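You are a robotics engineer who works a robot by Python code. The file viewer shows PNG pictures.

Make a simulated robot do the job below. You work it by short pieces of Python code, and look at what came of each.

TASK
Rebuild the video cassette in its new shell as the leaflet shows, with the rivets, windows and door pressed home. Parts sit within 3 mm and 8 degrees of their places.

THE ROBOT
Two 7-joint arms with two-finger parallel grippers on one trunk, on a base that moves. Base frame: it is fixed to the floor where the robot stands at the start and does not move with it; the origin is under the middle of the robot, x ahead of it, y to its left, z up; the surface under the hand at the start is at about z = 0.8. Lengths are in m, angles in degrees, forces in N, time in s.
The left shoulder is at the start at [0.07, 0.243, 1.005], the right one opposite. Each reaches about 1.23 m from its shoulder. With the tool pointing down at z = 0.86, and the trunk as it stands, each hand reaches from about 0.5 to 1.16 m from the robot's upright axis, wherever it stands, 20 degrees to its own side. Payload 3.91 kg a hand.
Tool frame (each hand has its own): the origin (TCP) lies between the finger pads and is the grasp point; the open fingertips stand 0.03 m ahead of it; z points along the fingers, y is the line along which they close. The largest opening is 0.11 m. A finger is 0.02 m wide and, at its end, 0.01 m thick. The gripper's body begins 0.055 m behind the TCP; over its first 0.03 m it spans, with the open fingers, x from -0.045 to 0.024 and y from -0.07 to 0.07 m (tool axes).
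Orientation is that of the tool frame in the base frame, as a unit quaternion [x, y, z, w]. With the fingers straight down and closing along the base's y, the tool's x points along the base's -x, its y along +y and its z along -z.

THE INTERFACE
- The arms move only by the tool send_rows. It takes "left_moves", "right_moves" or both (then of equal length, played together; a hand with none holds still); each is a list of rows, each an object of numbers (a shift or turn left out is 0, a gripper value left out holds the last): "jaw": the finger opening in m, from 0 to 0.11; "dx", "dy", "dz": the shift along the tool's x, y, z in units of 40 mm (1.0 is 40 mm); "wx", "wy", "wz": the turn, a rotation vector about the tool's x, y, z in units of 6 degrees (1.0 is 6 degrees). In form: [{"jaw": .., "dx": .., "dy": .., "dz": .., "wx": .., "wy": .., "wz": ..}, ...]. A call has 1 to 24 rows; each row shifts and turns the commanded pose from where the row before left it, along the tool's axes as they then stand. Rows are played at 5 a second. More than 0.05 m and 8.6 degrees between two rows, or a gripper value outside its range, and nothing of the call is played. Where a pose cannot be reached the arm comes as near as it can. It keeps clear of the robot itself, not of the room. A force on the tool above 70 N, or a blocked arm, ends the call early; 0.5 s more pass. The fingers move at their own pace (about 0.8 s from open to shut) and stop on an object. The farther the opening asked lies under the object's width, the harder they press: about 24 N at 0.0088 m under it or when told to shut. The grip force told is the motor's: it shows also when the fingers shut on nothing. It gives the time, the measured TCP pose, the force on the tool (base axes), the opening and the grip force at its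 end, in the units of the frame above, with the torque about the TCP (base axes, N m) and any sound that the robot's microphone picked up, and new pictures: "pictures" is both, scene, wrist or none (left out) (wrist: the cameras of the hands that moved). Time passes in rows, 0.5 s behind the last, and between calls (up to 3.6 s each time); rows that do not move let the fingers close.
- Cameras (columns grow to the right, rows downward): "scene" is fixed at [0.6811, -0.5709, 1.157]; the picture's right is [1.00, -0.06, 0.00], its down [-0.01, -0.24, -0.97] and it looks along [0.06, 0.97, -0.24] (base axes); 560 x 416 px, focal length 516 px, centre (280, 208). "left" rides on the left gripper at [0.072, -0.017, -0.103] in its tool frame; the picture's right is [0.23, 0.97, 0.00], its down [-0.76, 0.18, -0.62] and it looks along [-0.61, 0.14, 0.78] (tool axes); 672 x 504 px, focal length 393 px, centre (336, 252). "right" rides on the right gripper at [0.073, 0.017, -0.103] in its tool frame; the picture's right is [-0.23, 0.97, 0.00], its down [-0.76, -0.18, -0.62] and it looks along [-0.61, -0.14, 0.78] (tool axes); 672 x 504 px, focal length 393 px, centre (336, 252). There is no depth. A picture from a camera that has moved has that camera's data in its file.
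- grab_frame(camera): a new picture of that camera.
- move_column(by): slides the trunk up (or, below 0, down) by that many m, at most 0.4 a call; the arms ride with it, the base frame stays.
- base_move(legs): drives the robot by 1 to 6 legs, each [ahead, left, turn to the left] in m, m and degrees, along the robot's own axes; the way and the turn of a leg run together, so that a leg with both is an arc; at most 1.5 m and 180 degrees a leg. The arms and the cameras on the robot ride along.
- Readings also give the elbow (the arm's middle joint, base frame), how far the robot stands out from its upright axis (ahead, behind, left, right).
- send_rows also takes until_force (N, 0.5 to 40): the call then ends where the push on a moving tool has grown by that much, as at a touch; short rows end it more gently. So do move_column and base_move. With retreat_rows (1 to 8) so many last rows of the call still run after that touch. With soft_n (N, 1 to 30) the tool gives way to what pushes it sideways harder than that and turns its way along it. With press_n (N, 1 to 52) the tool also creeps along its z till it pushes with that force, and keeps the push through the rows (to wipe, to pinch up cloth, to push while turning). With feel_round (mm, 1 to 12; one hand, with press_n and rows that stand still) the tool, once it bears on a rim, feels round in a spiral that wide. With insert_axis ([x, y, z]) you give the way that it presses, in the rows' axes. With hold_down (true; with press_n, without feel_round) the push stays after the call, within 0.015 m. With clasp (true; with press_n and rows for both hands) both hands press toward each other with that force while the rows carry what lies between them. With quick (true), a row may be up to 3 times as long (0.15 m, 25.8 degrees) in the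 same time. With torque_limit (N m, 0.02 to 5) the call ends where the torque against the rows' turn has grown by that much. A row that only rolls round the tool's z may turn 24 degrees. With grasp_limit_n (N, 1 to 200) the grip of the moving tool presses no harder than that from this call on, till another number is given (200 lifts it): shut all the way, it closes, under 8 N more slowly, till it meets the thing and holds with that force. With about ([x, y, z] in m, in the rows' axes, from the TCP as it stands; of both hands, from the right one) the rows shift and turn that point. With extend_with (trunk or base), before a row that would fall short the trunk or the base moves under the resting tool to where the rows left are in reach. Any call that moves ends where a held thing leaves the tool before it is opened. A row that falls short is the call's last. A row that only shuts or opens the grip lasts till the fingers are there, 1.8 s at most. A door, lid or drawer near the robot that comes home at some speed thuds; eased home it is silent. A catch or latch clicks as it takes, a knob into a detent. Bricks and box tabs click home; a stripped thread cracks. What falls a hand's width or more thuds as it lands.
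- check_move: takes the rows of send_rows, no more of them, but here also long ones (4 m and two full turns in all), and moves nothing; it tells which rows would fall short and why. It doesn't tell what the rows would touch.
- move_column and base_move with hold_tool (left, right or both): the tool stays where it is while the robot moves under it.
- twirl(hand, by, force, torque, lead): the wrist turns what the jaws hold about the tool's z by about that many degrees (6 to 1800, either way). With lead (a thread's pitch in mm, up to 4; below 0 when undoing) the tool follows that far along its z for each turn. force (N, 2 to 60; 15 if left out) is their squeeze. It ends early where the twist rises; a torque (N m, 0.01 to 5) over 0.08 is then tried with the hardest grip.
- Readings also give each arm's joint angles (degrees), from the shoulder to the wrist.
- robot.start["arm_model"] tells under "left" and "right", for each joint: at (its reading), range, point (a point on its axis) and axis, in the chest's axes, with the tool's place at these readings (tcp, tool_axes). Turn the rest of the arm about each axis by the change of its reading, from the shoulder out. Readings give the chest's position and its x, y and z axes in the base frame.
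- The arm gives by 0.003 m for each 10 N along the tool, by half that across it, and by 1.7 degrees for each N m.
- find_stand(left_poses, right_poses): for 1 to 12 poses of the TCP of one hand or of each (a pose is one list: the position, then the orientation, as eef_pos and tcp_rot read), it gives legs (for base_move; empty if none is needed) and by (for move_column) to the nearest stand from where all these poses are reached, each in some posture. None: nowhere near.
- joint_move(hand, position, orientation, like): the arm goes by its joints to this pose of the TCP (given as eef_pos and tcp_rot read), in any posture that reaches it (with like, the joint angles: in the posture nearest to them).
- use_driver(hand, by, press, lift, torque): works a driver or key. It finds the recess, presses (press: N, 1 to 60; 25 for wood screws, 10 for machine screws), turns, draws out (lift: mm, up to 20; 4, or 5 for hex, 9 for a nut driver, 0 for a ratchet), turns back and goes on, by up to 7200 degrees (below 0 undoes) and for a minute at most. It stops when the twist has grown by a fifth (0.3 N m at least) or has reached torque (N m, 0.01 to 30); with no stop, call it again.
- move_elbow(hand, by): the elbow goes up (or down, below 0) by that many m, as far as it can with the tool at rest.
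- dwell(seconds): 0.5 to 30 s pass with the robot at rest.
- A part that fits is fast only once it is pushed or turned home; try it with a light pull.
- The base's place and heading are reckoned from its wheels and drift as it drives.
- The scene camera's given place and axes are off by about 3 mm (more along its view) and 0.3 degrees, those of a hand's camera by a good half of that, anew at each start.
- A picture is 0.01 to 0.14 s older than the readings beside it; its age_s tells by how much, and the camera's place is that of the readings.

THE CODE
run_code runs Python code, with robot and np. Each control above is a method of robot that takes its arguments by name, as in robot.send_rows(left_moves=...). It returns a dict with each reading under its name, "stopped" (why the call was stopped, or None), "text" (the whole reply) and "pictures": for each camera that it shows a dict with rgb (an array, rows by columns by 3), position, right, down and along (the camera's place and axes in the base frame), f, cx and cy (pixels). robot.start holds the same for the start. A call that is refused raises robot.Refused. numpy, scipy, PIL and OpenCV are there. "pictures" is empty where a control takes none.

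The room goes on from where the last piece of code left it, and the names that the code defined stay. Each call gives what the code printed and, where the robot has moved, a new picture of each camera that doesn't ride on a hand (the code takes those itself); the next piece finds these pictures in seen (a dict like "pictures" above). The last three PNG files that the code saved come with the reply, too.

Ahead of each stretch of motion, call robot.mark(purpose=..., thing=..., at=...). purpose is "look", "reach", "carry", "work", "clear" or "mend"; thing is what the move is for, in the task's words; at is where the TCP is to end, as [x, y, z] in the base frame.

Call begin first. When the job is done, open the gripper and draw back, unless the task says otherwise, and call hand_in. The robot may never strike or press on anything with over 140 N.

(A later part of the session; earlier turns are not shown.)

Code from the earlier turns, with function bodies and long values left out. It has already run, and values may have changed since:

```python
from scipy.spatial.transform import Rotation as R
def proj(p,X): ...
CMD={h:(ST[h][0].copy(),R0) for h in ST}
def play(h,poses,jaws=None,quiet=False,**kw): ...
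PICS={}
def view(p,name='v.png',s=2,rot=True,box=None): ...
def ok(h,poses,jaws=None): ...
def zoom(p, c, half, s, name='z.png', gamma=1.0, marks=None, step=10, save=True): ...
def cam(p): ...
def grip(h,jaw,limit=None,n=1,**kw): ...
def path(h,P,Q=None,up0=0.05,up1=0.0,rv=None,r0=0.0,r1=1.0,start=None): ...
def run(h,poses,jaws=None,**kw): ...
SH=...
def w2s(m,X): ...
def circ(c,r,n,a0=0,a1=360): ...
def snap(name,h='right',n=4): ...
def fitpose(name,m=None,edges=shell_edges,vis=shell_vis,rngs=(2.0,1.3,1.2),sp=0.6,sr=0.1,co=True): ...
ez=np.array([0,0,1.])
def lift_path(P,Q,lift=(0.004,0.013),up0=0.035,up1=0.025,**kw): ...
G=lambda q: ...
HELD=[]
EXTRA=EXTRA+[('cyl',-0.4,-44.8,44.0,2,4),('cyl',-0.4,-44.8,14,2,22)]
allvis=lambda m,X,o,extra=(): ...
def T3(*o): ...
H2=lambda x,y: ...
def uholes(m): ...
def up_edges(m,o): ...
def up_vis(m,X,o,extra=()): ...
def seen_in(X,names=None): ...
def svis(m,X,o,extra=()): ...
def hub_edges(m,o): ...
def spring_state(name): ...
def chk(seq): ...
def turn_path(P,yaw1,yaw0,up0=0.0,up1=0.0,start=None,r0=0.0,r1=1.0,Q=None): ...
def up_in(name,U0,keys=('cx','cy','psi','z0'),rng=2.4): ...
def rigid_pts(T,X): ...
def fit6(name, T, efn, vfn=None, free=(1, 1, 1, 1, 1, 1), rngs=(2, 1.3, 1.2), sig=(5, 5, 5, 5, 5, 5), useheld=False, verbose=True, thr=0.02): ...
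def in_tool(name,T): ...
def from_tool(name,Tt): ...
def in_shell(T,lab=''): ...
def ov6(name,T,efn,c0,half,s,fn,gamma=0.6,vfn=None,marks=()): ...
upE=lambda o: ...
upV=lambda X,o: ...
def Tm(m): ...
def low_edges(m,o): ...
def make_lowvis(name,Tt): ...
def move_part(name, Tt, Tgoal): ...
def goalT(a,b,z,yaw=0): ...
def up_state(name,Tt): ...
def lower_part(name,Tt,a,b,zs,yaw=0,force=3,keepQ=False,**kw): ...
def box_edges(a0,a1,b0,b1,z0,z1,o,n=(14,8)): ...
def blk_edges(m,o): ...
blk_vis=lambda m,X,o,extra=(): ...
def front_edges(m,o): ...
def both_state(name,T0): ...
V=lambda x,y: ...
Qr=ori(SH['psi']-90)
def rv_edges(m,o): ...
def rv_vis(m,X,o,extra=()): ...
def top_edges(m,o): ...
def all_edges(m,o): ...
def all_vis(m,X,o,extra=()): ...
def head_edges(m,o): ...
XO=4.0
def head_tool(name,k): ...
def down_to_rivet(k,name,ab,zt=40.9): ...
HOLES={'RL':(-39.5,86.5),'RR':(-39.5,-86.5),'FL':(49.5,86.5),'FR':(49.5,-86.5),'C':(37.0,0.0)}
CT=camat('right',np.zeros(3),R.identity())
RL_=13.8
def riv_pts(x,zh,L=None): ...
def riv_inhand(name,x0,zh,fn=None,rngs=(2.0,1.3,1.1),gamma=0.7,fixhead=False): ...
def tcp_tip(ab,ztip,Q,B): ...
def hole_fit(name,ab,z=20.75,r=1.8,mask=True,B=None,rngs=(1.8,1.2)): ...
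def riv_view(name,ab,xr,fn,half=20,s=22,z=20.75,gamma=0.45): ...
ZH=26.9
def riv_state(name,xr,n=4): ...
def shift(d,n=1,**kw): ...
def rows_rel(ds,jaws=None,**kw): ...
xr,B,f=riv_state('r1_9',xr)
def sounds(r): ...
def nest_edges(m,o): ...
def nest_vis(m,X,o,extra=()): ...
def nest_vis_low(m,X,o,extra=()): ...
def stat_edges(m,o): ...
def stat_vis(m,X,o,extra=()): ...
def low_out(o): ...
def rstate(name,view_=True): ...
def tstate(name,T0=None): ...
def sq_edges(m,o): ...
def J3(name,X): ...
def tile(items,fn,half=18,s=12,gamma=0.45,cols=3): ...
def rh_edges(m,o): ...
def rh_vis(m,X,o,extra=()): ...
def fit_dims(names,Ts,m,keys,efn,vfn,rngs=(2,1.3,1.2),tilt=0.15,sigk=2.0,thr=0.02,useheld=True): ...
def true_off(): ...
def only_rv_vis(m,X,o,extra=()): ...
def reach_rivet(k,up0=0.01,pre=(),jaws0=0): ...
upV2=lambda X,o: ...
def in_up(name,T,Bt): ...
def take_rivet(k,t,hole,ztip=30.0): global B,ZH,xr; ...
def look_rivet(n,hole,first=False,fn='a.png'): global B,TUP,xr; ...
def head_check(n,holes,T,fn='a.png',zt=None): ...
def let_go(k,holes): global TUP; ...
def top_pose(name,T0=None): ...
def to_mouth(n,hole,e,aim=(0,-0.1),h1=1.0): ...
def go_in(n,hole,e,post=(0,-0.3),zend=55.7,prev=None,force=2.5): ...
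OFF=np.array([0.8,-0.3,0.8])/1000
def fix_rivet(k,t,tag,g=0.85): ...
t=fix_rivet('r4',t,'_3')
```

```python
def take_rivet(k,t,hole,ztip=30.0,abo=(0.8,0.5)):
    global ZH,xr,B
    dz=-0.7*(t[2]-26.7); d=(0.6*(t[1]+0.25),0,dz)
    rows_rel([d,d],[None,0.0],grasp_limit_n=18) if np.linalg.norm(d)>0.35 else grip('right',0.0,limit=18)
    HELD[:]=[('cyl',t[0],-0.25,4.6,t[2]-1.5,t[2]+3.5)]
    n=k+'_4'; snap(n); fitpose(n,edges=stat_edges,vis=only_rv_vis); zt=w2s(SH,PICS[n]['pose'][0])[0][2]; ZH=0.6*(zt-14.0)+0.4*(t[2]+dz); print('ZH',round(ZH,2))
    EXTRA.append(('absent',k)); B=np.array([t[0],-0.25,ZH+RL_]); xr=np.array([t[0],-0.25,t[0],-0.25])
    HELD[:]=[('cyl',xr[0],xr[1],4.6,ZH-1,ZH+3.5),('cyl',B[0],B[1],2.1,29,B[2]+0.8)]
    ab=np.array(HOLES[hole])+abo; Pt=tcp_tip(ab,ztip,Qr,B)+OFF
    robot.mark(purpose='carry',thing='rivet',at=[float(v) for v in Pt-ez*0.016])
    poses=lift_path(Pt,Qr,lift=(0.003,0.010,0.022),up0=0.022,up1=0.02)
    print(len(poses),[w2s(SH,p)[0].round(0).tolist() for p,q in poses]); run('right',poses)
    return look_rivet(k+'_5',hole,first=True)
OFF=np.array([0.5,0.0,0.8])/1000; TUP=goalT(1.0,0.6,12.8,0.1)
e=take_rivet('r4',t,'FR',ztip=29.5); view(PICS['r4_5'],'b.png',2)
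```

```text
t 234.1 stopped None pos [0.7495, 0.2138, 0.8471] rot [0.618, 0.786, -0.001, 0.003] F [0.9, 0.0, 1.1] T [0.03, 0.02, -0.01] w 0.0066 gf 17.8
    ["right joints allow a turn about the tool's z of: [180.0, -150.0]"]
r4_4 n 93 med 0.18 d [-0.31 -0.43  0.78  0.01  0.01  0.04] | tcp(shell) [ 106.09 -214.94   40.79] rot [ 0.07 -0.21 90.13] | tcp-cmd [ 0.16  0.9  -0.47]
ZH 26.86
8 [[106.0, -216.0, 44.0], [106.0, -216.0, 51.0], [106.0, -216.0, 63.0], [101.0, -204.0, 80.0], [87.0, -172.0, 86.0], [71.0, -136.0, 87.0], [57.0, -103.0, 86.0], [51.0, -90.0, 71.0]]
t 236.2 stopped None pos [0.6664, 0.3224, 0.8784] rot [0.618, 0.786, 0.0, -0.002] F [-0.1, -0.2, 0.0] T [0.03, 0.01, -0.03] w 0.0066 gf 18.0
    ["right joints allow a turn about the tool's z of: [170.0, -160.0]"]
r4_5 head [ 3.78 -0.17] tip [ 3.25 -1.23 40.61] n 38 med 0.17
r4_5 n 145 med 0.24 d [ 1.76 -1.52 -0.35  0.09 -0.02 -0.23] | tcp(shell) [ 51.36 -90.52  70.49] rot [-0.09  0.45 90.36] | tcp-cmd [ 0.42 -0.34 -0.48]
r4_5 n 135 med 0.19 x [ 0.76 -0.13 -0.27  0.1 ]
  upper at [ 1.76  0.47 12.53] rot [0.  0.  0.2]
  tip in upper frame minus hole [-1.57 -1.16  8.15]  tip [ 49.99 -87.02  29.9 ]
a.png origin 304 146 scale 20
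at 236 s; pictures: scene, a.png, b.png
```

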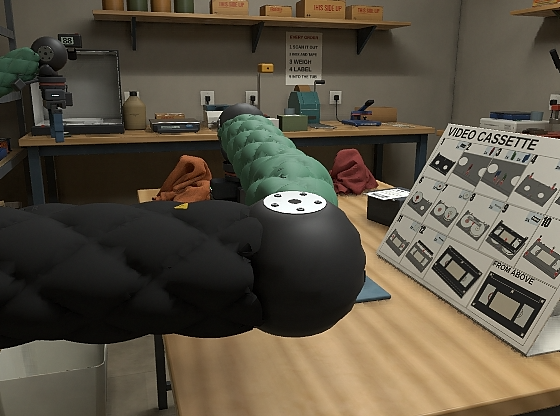

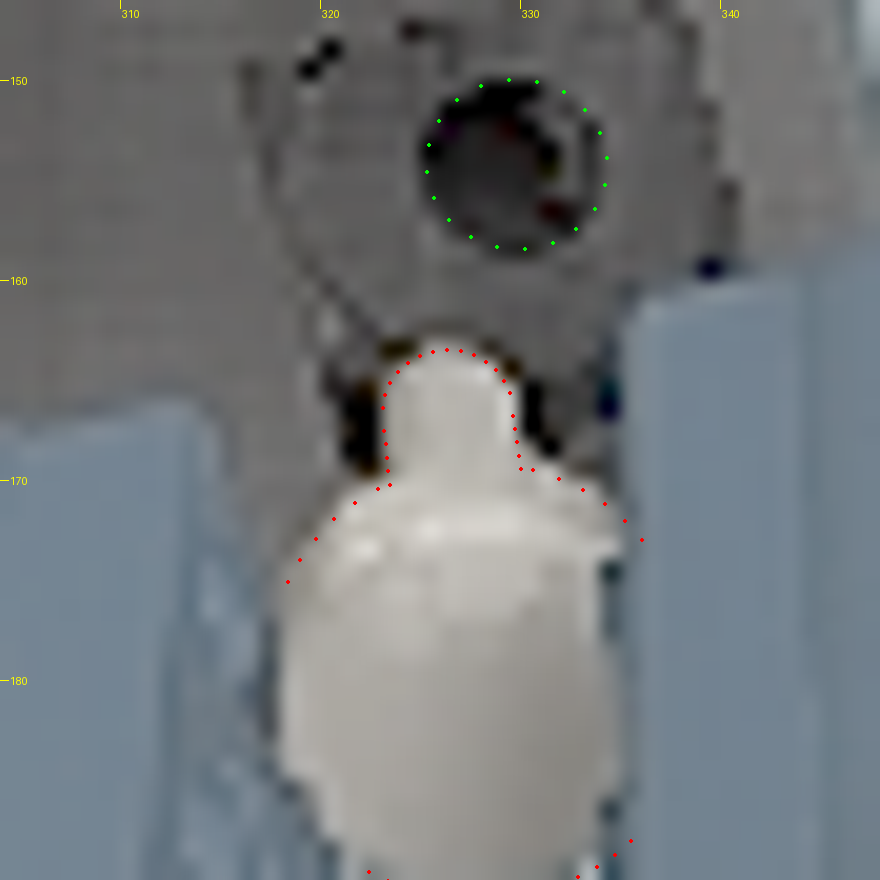

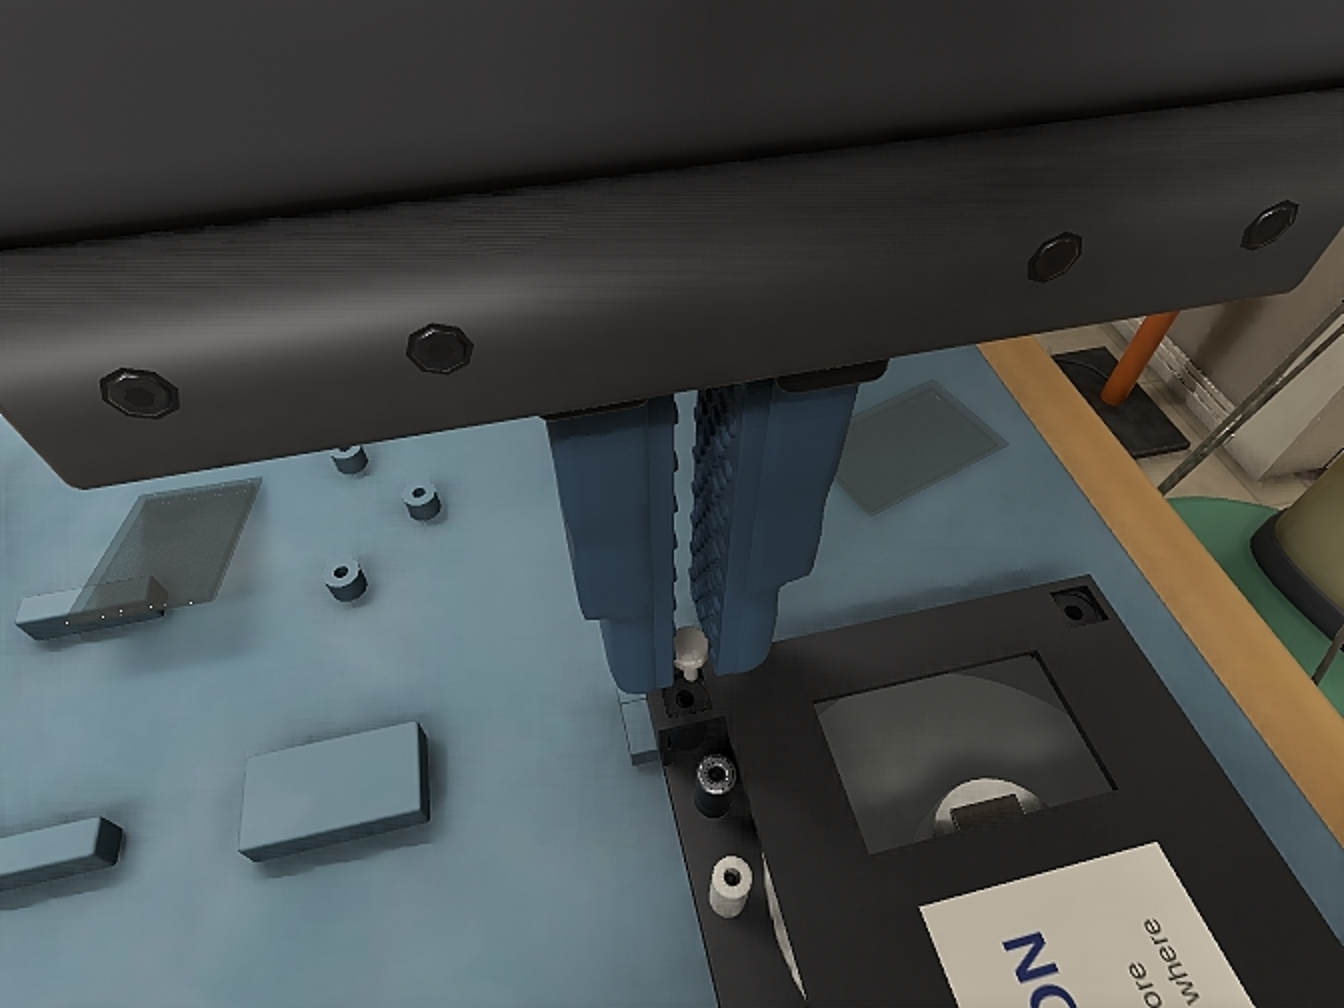

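```python
e=to_mouth('r4_6','FR',e,aim=(-0.25,-0.2),h1=1.2)
```

```text
t 237.0 stopped None pos [0.6682, 0.3227, 0.8716] rot [0.618, 0.786, 0.0, -0.002] F [0.7, -0.7, -0.1] T [0.0, -0.01, 0.03] w 0.0066 gf 17.8
    ["right joints allow a turn about the tool's z of: [170.0, -160.0]"]
r4_6 n 136 med 0.22 d [ 0.58 -0.55 -0.92  0.12  0.04 -0.22] | tcp(shell) [ 52.29 -89.24  63.34] rot [-0.08  0.41 90.37] | tcp-cmd [-0.04 -0.12 -0.67]
r4_6 n 130 med 0.23 x [ 0.39  0.24 -0.63 -0.16]
  upper at [ 2.15  0.71 12.17] rot [0.   0.   0.04]
  tip in upper frame minus hole [-0.78 -0.01  1.36]  tip [ 50.93 -85.76  22.75]
a.png origin 304 146 scale 20
at 237 s; pictures: scene, a.png
```

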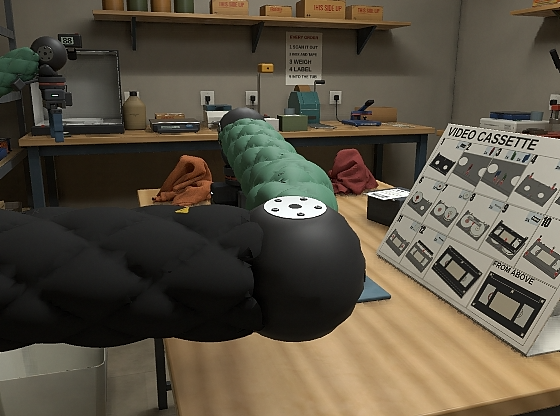

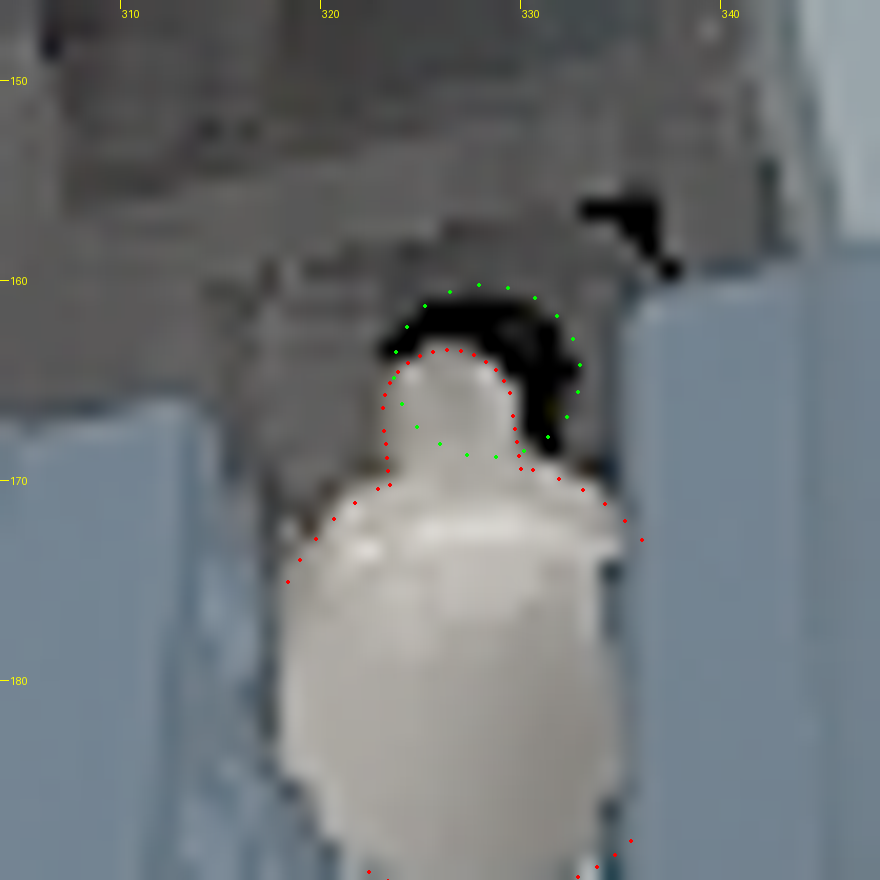

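```python
e=np.array([-0.55,0.2,1.4])
e=go_in('r4_7','FR',e,post=(-0.9,-0.6),prev='r4_6')
```

```text
t 239.2 stopped stopped in row 7 (right hand): the force on the tool changed by as much as was asked; the commanded pose now lies on the row's line, as far along as the tool got pos [0.6682, 0.3212, 0.8628] rot [0.618, 0.787, -0.001, -0.002] F [-1.8, 0.3, 0.9] T [-0.02, 0.01, 0.0] w 0.0066 gf 17.9
    ["right joints allow a turn about the tool's z of: [170.0, -160.0]", "stopped in row 7 (right hand): the force on the tool changed by as much as was asked; the commanded pose now lies on the row's line, as far along as the tool got"]
r4_7 n 122 med 0.22 d [ 1.19 -0.9  -0.62  0.11  0.03 -0.2 ] | tcp(shell) [ 52.74 -90.9   54.86] rot [-0.01  0.47 90.29] | tcp-cmd [ 1.17 -0.33 -0.35]
r4_7 n 118 med 0.19 x [-0.   -0.36 -0.39  0.2 ]
  upper at [ 2.14  0.35 12.41] rot [0.   0.   0.24]
  tip in upper frame minus hole [-0.7  -1.49 -7.36]  tip [ 51.31 -87.43  14.27]
a.png origin 304 146 scale 20
at 239 s; pictures: scene, a.png
```

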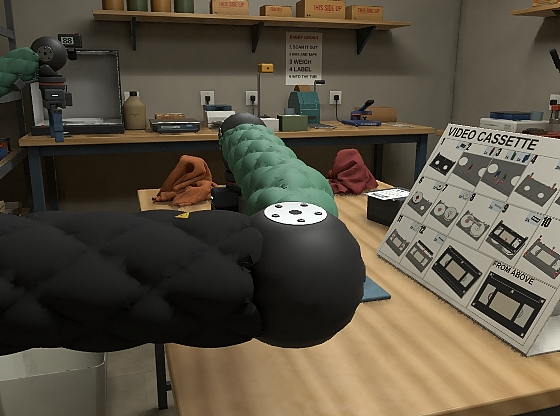

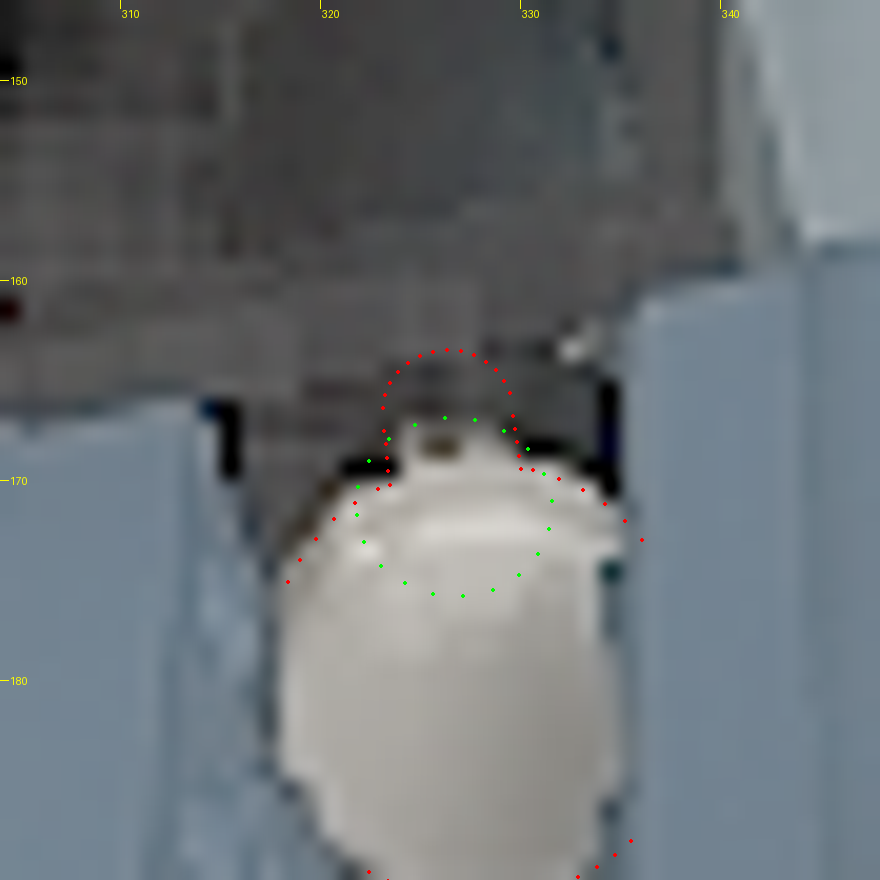

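```python
let_go('r4',['FR','RR'])
```

```text
t 240.4 stopped None pos [0.668, 0.3227, 0.8738] rot [0.618, 0.786, 0.0, 0.001] F [0.3, 0.3, -0.5] T [0.0, 0.02, 0.03] w 0.0135 gf 0.0
    ["right joints allow a turn about the tool's z of: [170.0, -160.0]"]
[]
r4_9 n 140 med 0.24 d [ 0.35 -1.67 -1.28  0.12  0.06 -0.21] | tcp(shell) [ 52.24 -90.38  65.03] rot [-0.13  0.09 90.37] | tcp-cmd [ 0.57  0.06 -1.18]
r4_9 n 121 med 0.17 x [-0.7   0.24  0.14 -0.4 ]
  upper at [ 1.44  0.59 12.94] rot [ 0.    0.   -0.16]
FR head - recess centre (at top level) [ 0.27 -0.04] per mm proud [-0.14 -0.47]
RR head - recess centre (at top level) [-0.56  0.76] per mm proud [-0.77 -0.46]
at 240 s; pictures: scene, a.png
```

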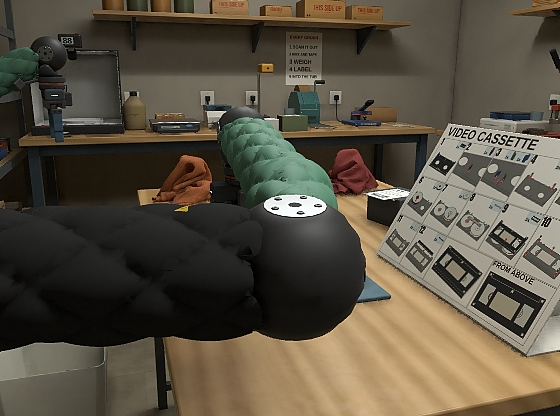

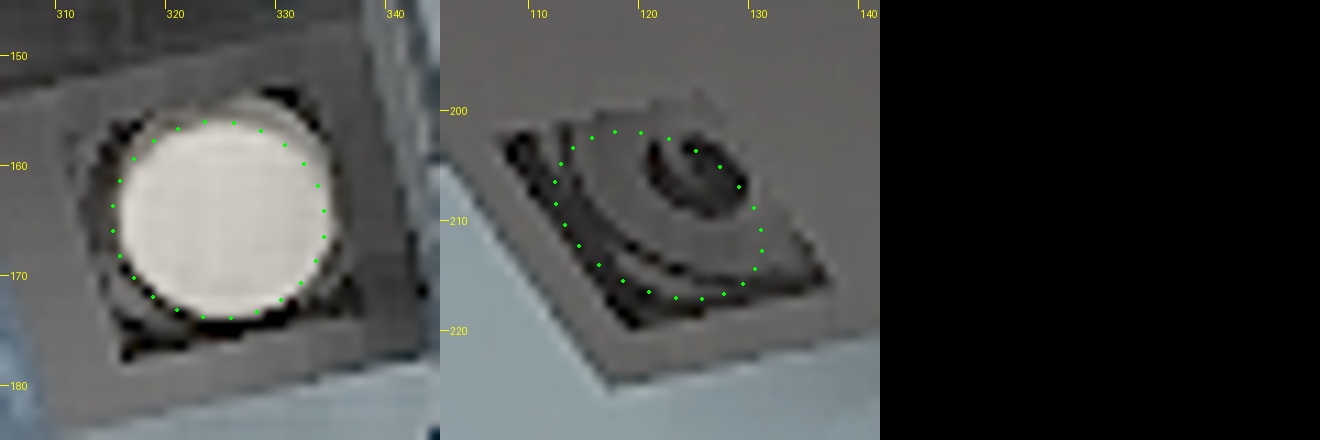

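```python
OFF=np.array([0.0,-0.3,1.0])/1000
t=reach_rivet('r5',up0=0.012)
```

```text
6 [[59.0, -105.0, 76.0], [74.0, -134.0, 78.0], [91.0, -169.0, 78.0], [108.0, -203.0, 76.0], [122.0, -231.0, 69.0], [125.0, -238.0, 50.0]]
t 242.1 stopped None pos [0.7736, 0.1956, 0.8565] rot [0.618, 0.786, 0.0, 0.0] F [0.6, 0.2, -0.2] T [0.0, 0.02, -0.03] w 0.0135 gf 0.1
    ["right joints allow a turn about the tool's z of: [190.0, -150.0]"]
r5_1 n 144 med 0.18 d [ 0.38 -0.45  0.34 -0.01 -0.03 -0.06] | tcp(shell) [ 125.29 -237.59   49.8 ] rot [-0.03 -0.01 90.13] | tcp-cmd [-0.14 -0.05 -0.6 ]
{'a': 125.36, 'b': -233.26} [(22, np.float64(0.12))]
head top in tool [ 4.32  0.04 35.8 ]
t 242.7 stopped None pos [0.7739, 0.196, 0.8495] rot [0.619, 0.785, 0.001, 0.003] F [-0.3, -0.6, 1.3] T [0.02, 0.0, -0.01] w 0.0135 gf 0.1
    ["right joints allow a turn about the tool's z of: [190.0, -150.0]"]
r5_2 n 143 med 0.21 d [ 0.3   0.54  1.67  0.02 -0.02 -0.01] | tcp(shell) [ 125.9  -237.19   43.54] rot [-0.1  -0.22 90.23] | tcp-cmd [0.13 0.08 2.05]
{'a': 125.42, 'b': -233.18} [(25, np.float64(0.16))]
head top in tool [ 4.05 -0.6  29.54]
b.png origin 292 149 scale 12
at 243 s; pictures: scene, b.png
```

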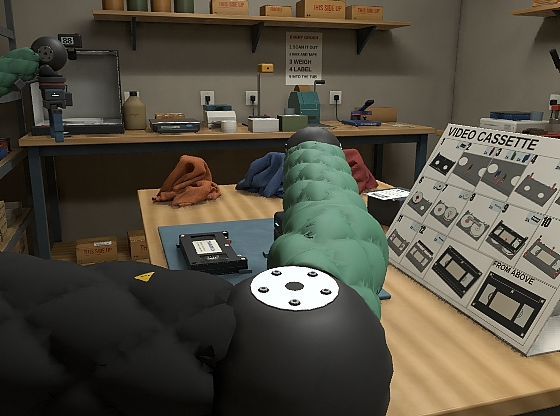

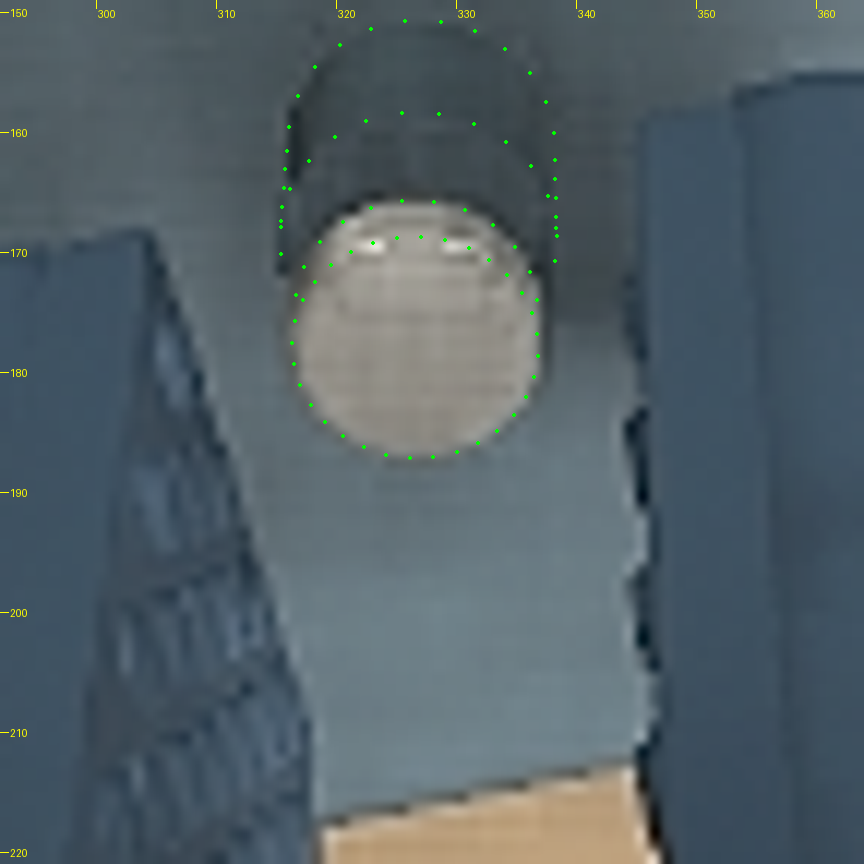

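```python
t=fix_rivet('r5',t,'_3',g=0.8)
```

```text
t 243.3 stopped None pos [0.7743, 0.1958, 0.847] rot [0.618, 0.786, 0.0, 0.003] F [0.0, -0.3, -0.6] T [-0.02, 0.0, 0.0] w 0.0135 gf 0.1
    ["right joints allow a turn about the tool's z of: [190.0, -150.0]"]
r5_3 n 139 med 0.18 d [ 0.46 -0.51  0.57  0.   -0.04 -0.06] | tcp(shell) [ 126.01 -237.13   40.45] rot [-0.01 -0.22 90.21] | tcp-cmd [0.49 0.21 1.22]
{'a': 125.41, 'b': -233.22} [(25, np.float64(0.1))]
head top in tool [ 3.97 -0.68 26.44]
at 243 s; pictures: scene
```

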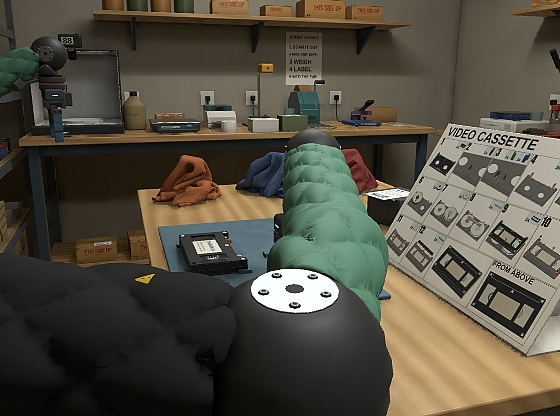

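```python
OFF=np.array([0.0,0.0,0.5])/1000; TUP=goalT(1.0,0.6,12.8,-0.1)
e=take_rivet('r5',t,'RR',ztip=29.5,abo=(1.0,0.6)); view(PICS['r5_5'],'b.png',2)
```

```text
t 244.2 stopped None pos [0.7742, 0.1953, 0.8473] rot [0.618, 0.787, 0.003, -0.001] F [0.2, 0.1, -0.1] T [-0.03, 0.03, 0.02] w 0.0064 gf 17.8
    ["right joints allow a turn about the tool's z of: [190.0, -150.0]"]
r5_4 n 86 med 0.16 d [ 0.58 -0.12  0.57  0.01 -0.    0.01] | tcp(shell) [ 125.86 -237.37   40.44] rot [-0.43  0.11 90.11] | tcp-cmd [ 0.41 -0.05  1.22]
ZH 26.52
10 [[125.0, -237.0, 42.0], [125.0, -237.0, 49.0], [125.0, -237.0, 61.0], [116.0, -228.0, 77.0], [91.0, -206.0, 82.0], [60.0, -179.0, 85.0], [28.0, -150.0, 86.0], [-2.0, -122.0, 86.0], [-27.0, -100.0, 84.0], [-38.0, -90.0, 70.0]]
t 246.7 stopped None pos [0.5798, 0.3019, 0.8759] rot [0.618, 0.786, 0.002, 0.004] F [-0.2, -0.8, 0.0] T [0.01, -0.02, 0.0] w 0.0064 gf 17.5
    ["right joints allow a turn about the tool's z of: [160.0, -170.0]"]
r5_5 head [ 3.48 -0.32] tip [ 3.13 -0.93 40.3 ] n 37 med 0.11
r5_5 n 45 med 0.1 d [ 0.27 -0.33  0.26 -0.02 -0.04 -0.03] | tcp(shell) [-38.11 -88.36  68.91] rot [-0.23 -0.37 90.14] | tcp-cmd [-0.22  1.5  -1.41]
r5_5 n 89 med 0.17 x [-1.31  0.4   0.42  0.06]
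  upper at [-0.31  1.01 13.22] rot [ 0.    0.   -0.04]
  tip in upper frame minus hole [1.12 0.17 6.17]  tip [-38.76 -85.29  28.6 ]
a.png origin 305 146 scale 20
at 247 s; pictures: scene, a.png, b.png
```

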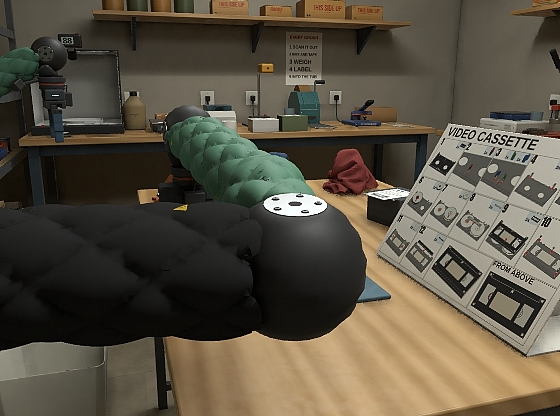

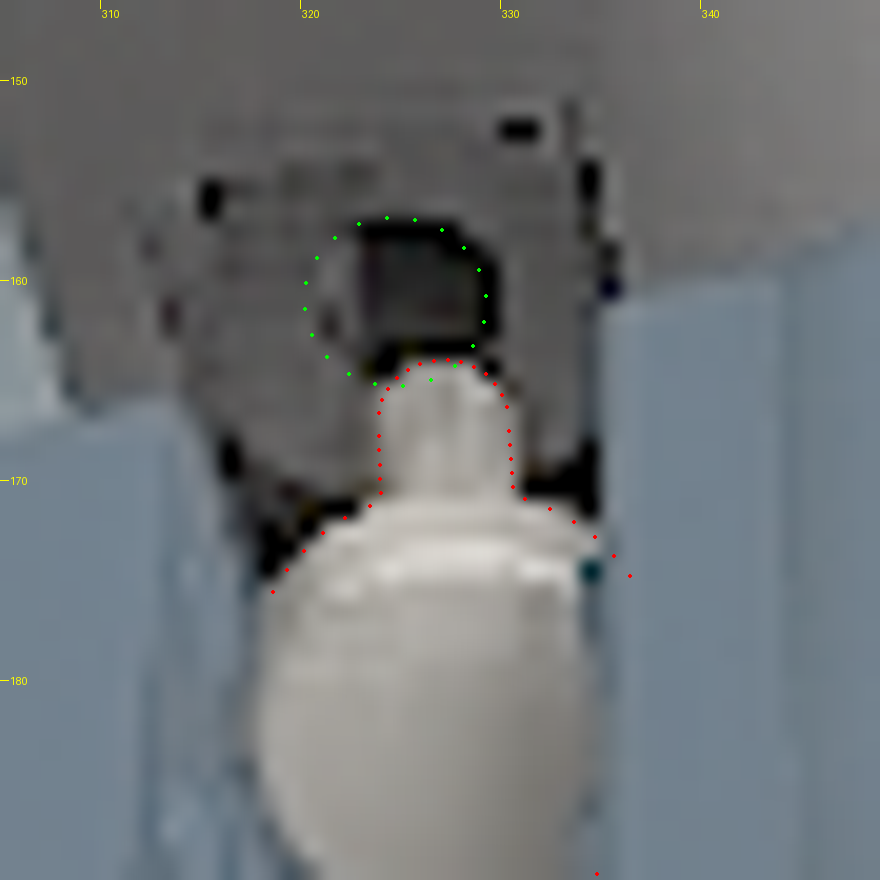

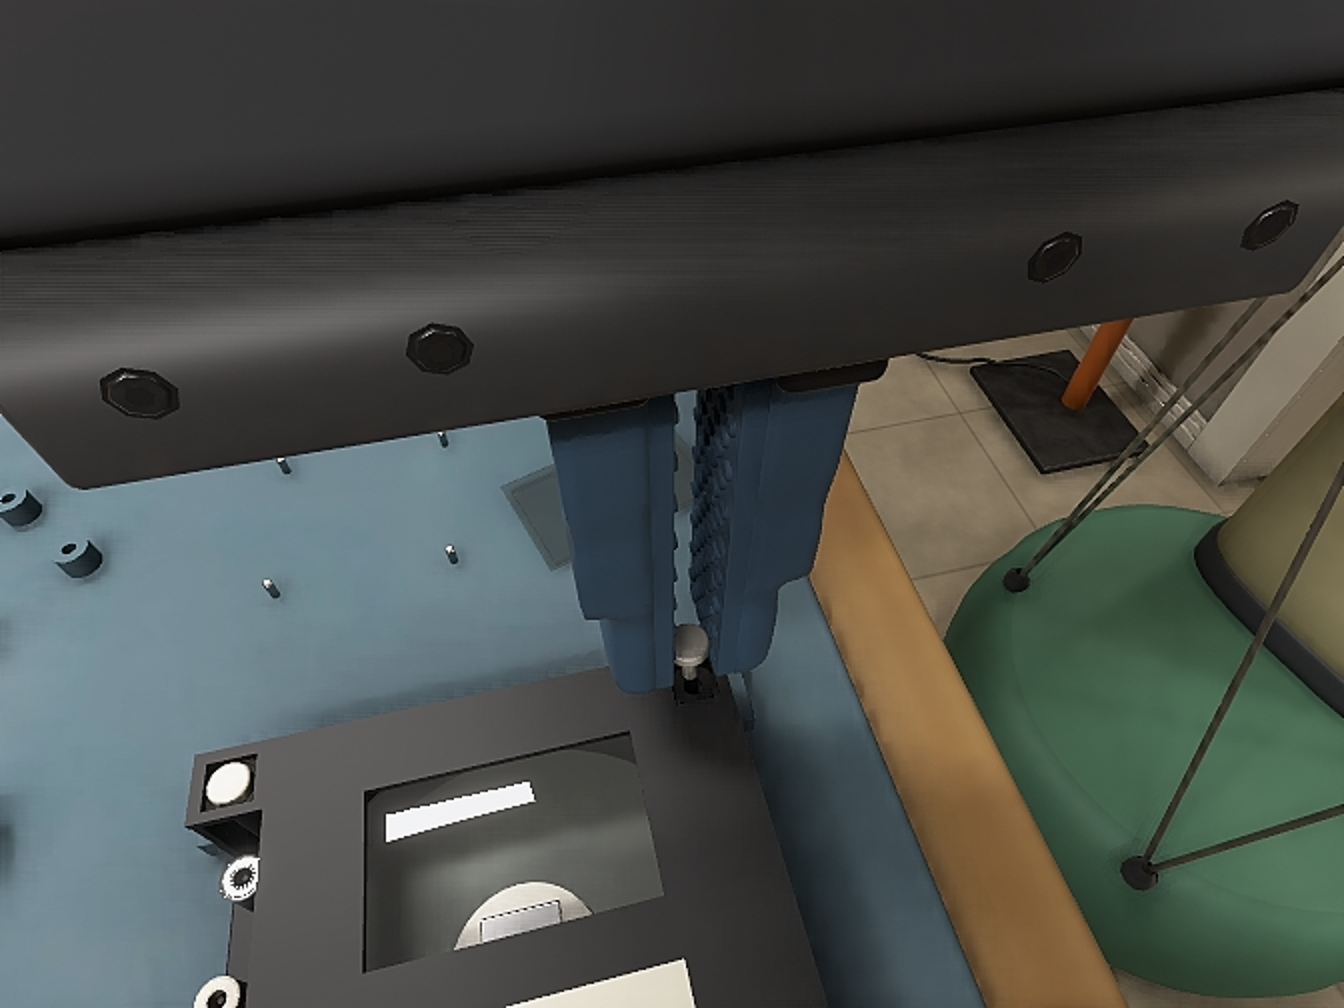

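```python
e=to_mouth('r5_6','RR',e,aim=(0.3,-0.1),h1=1.2)
```

```text
t 247.6 stopped None pos [0.5789, 0.3009, 0.8725] rot [0.618, 0.786, 0.002, 0.003] F [-0.9, -0.4, -0.1] T [-0.03, -0.03, 0.02] w 0.0064 gf 17.9
    ["right joints allow a turn about the tool's z of: [160.0, -170.0]"]
r5_6 n 38 med 0.1 d [ 0.24  0.19 -0.21  0.01  0.01  0.02] | tcp(shell) [-39.75 -88.73  64.93] rot [-0.24 -0.31 90.17] | tcp-cmd [-0.99  1.21 -0.42]
r5_6 n 90 med 0.17 x [-0.18  0.34  0.63  0.  ]
  upper at [-0.49  1.35 13.43] rot [ 0.    0.   -0.04]
  tip in upper frame minus hole [-0.37 -0.51  1.98]  tip [-40.42 -85.63  24.63]
a.png origin 305 146 scale 20
at 248 s; pictures: scene, a.png
```

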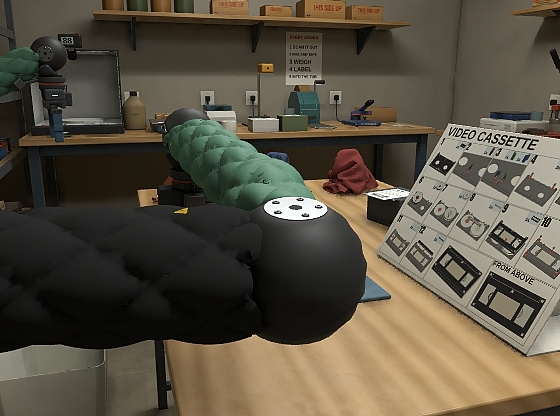

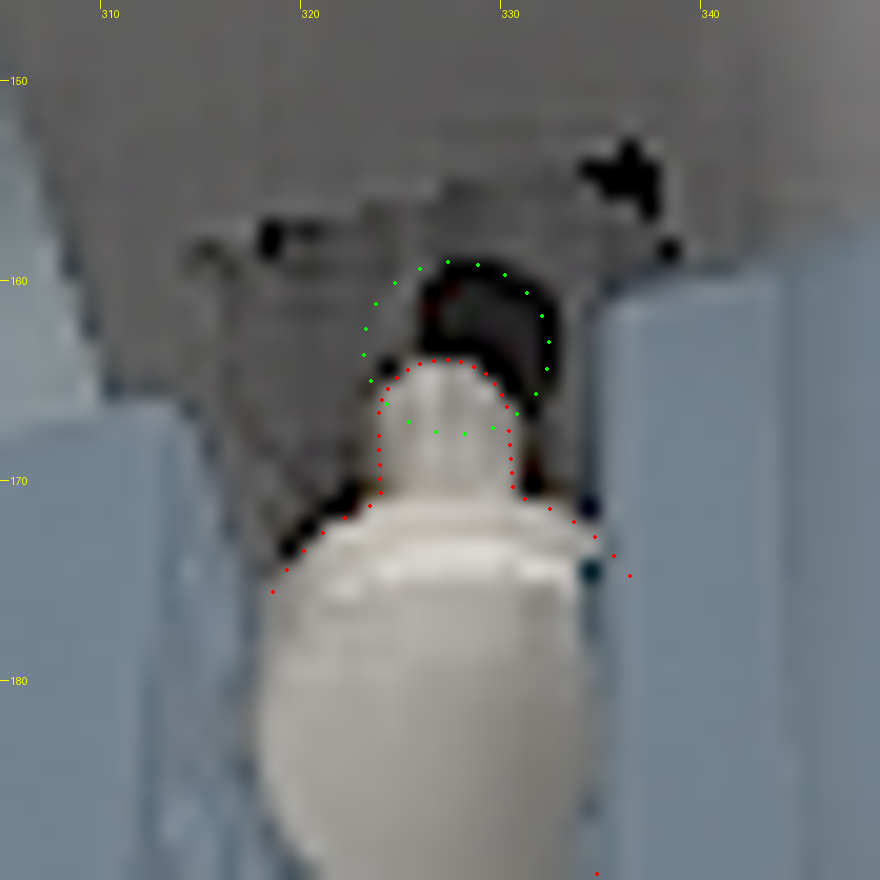

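```python
e=e-np.array([0.25,0,0])
e=go_in('r5_7','RR',e,post=(0.3,-0.3),prev='r5_6')
```

```text
t 249.3 stopped None pos [0.5803, 0.3015, 0.864] rot [0.619, 0.786, 0.001, 0.002] F [0.0, -1.1, -0.1] T [-0.05, 0.04, 0.02] w 0.0064 gf 17.3
    ["right joints allow a turn about the tool's z of: [160.0, -170.0]"]
r5_7 n 35 med 0.08 d [-0.1  -0.6   0.69 -0.03 -0.05 -0.04] | tcp(shell) [-38.14 -89.29  57.5 ] rot [-0.13 -0.28 90.23] | tcp-cmd [-0.14  0.62  0.75]
r5_7 n 88 med 0.19 x [ 0.69 -0.04  0.14  0.06]
  upper at [ 0.21  1.3  12.94] rot [0.   0.   0.02]
  tip in upper frame minus hole [ 0.39 -1.02 -4.96]  tip [-38.87 -86.23  17.2 ]
a.png origin 305 146 scale 20
at 249 s; pictures: scene, a.png
```

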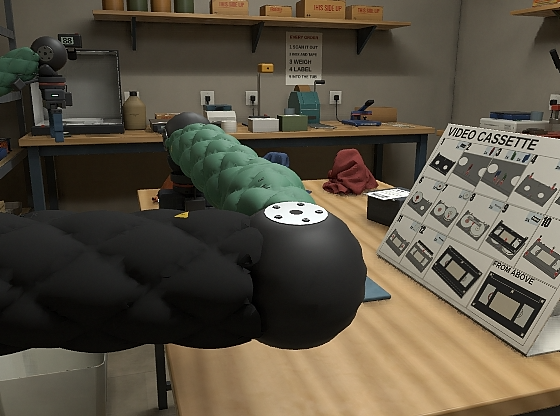

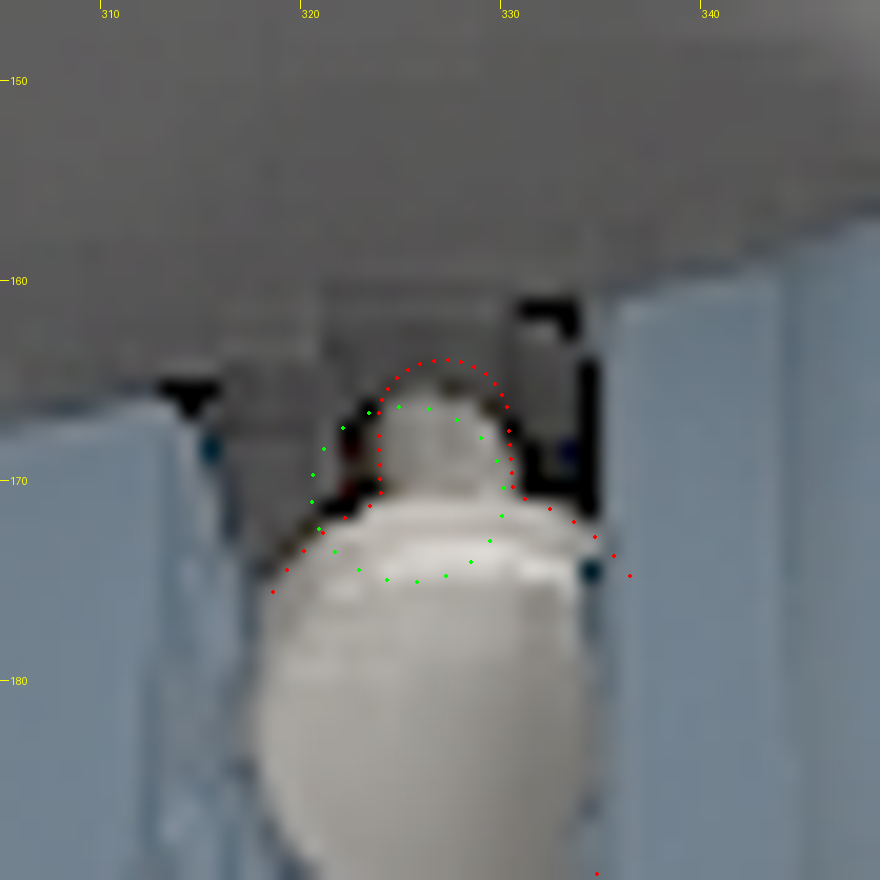

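```python
let_go('r5',['RR','FR'])
```

```text
t 250.5 stopped None pos [0.5797, 0.2994, 0.8747] rot [0.619, 0.786, 0.001, 0.002] F [0.5, -0.1, 0.9] T [-0.01, -0.03, -0.02] w 0.0145 gf 0.1
    ["right joints allow a turn about the tool's z of: [160.0, -170.0]"]
[]
r5_9 n 45 med 0.1 d [ 0.3   0.55  0.03  0.   -0.05 -0.01] | tcp(shell) [-37.81 -89.39  67.3 ] rot [-0.14 -0.26 90.22] | tcp-cmd [ 0.19  0.6  -0.45]
r5_9 n 88 med 0.2 x [-0.08  0.22  0.55  0.02]
  upper at [ 0.13  1.53 13.35] rot [0.   0.   0.05]
RR head - recess centre (at top level) [ 0.47 -0.29] per mm proud [-0.14 -0.46]
FR head - recess centre (at top level) [ 0.11 -0.11] per mm proud [ 0.48 -0.46]
at 251 s; pictures: scene, a.png
```

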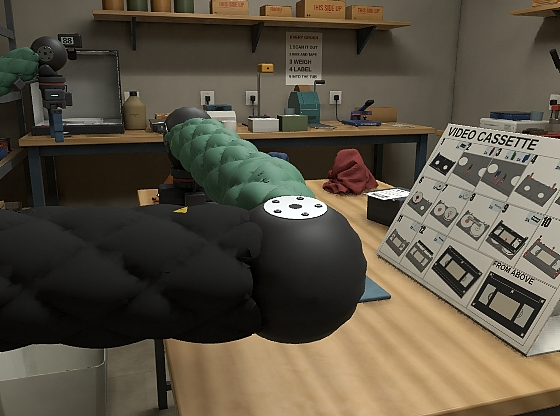

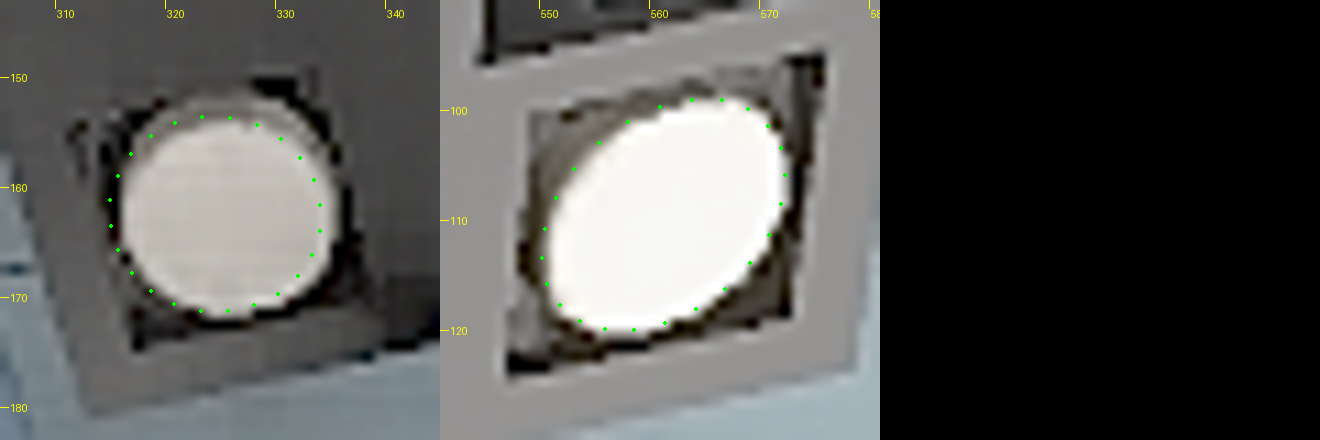

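```python
Qp=Qr*R.from_rotvec(np.radians([12,-12,0])); CP=np.array([9.5,9.2,30.3])
def cpose(X,Q,C=CP): return (np.array(X)-Q.apply(C/1000),Q)
def cpath(X1,Q1,up0=0.0,up1=0.0,C=CP):
    Pc,Qc=CMD['right']; X0=Pc+Qc.apply(C/1000)
    return [cpose(p,q,C) for p,q in path('right',X1,Q1,up0=up0,up1=up1,start=(X0,Qc))]
def head_w(h,T): return rigid_pts(T,np.array([[HOLES[h][0],HOLES[h][1],12.0]]))[0]
p=PICS['r5_9']; OFF=p['cmd'][0]-p['pose'][0]; X=head_w('RR',TUP)
robot.mark(purpose='work',thing='rivet',at=[float(v) for v in cpose(X,Qp)[0]])
poses=cpath(X+OFF+ez*0.005,Qp); print(len(poses)); ok('right',poses); r=play('right',poses,[0.0]*len(poses),grasp_limit_n=200)
def press_look(n,h,fn='a.png'):
    global TUP
    snap(n); TUP=top_pose(n); e=in_up(n,TUP,CP)-np.r_[HOLES[h],12.0]; print('  corner - head',e.round(2))
    c=cam(PICS[n]); zoom(PICS[n],proj(CT,CP[None]/1000)[0],30,14,fn,gamma=0.6,marks=[(proj(CT,CP[None]/1000),(255,0,0)),(proj(c,rigid_pts(TUP,circ(HOLES[h]+(12.0,),3.8,24)[0])),(0,255,0))]); return e
e=press_look('p1','RR'); view(PICS['p1'],'b.png',2)
```

```text
3
t 251.7 stopped None pos [0.5751, 0.3011, 0.8703] rot [0.612, 0.778, -0.143, 0.02] F [-0.5, 0.3, -0.2] T [0.01, -0.01, 0.0] w 0.0002 gf 15.9
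    ["right joints allow a turn about the tool's z of: [200.0, -170.0]"]
numpy/_core/fromnumeric.py:3860: RuntimeWarning: Mean of empty slice.
  return _methods._mean(a, axis=axis, dtype=dtype,
numpy/_core/_methods.py:144: RuntimeWarning: invalid value encountered in scalar divide
  ret = ret.dtype.type(ret / rcount)
p1 n 0 med nan d [-0.  0.  0.  0.  0.  0.] | tcp(shell) [-42.99 -87.92  63.61] rot [18.41 -0.27 89.53] | tcp-cmd [-0.91  0.26 -0.03]
p1 n 101 med 0.17 x [-0.67  0.58  0.13 -0.05]
  upper at [-0.54  2.1  12.93] rot [ 0.  0. -0.]
  corner - head [-0.14 -0.64  5.87]
a.png origin 320 128 scale 14
at 252 s; pictures: scene, a.png, b.png
```

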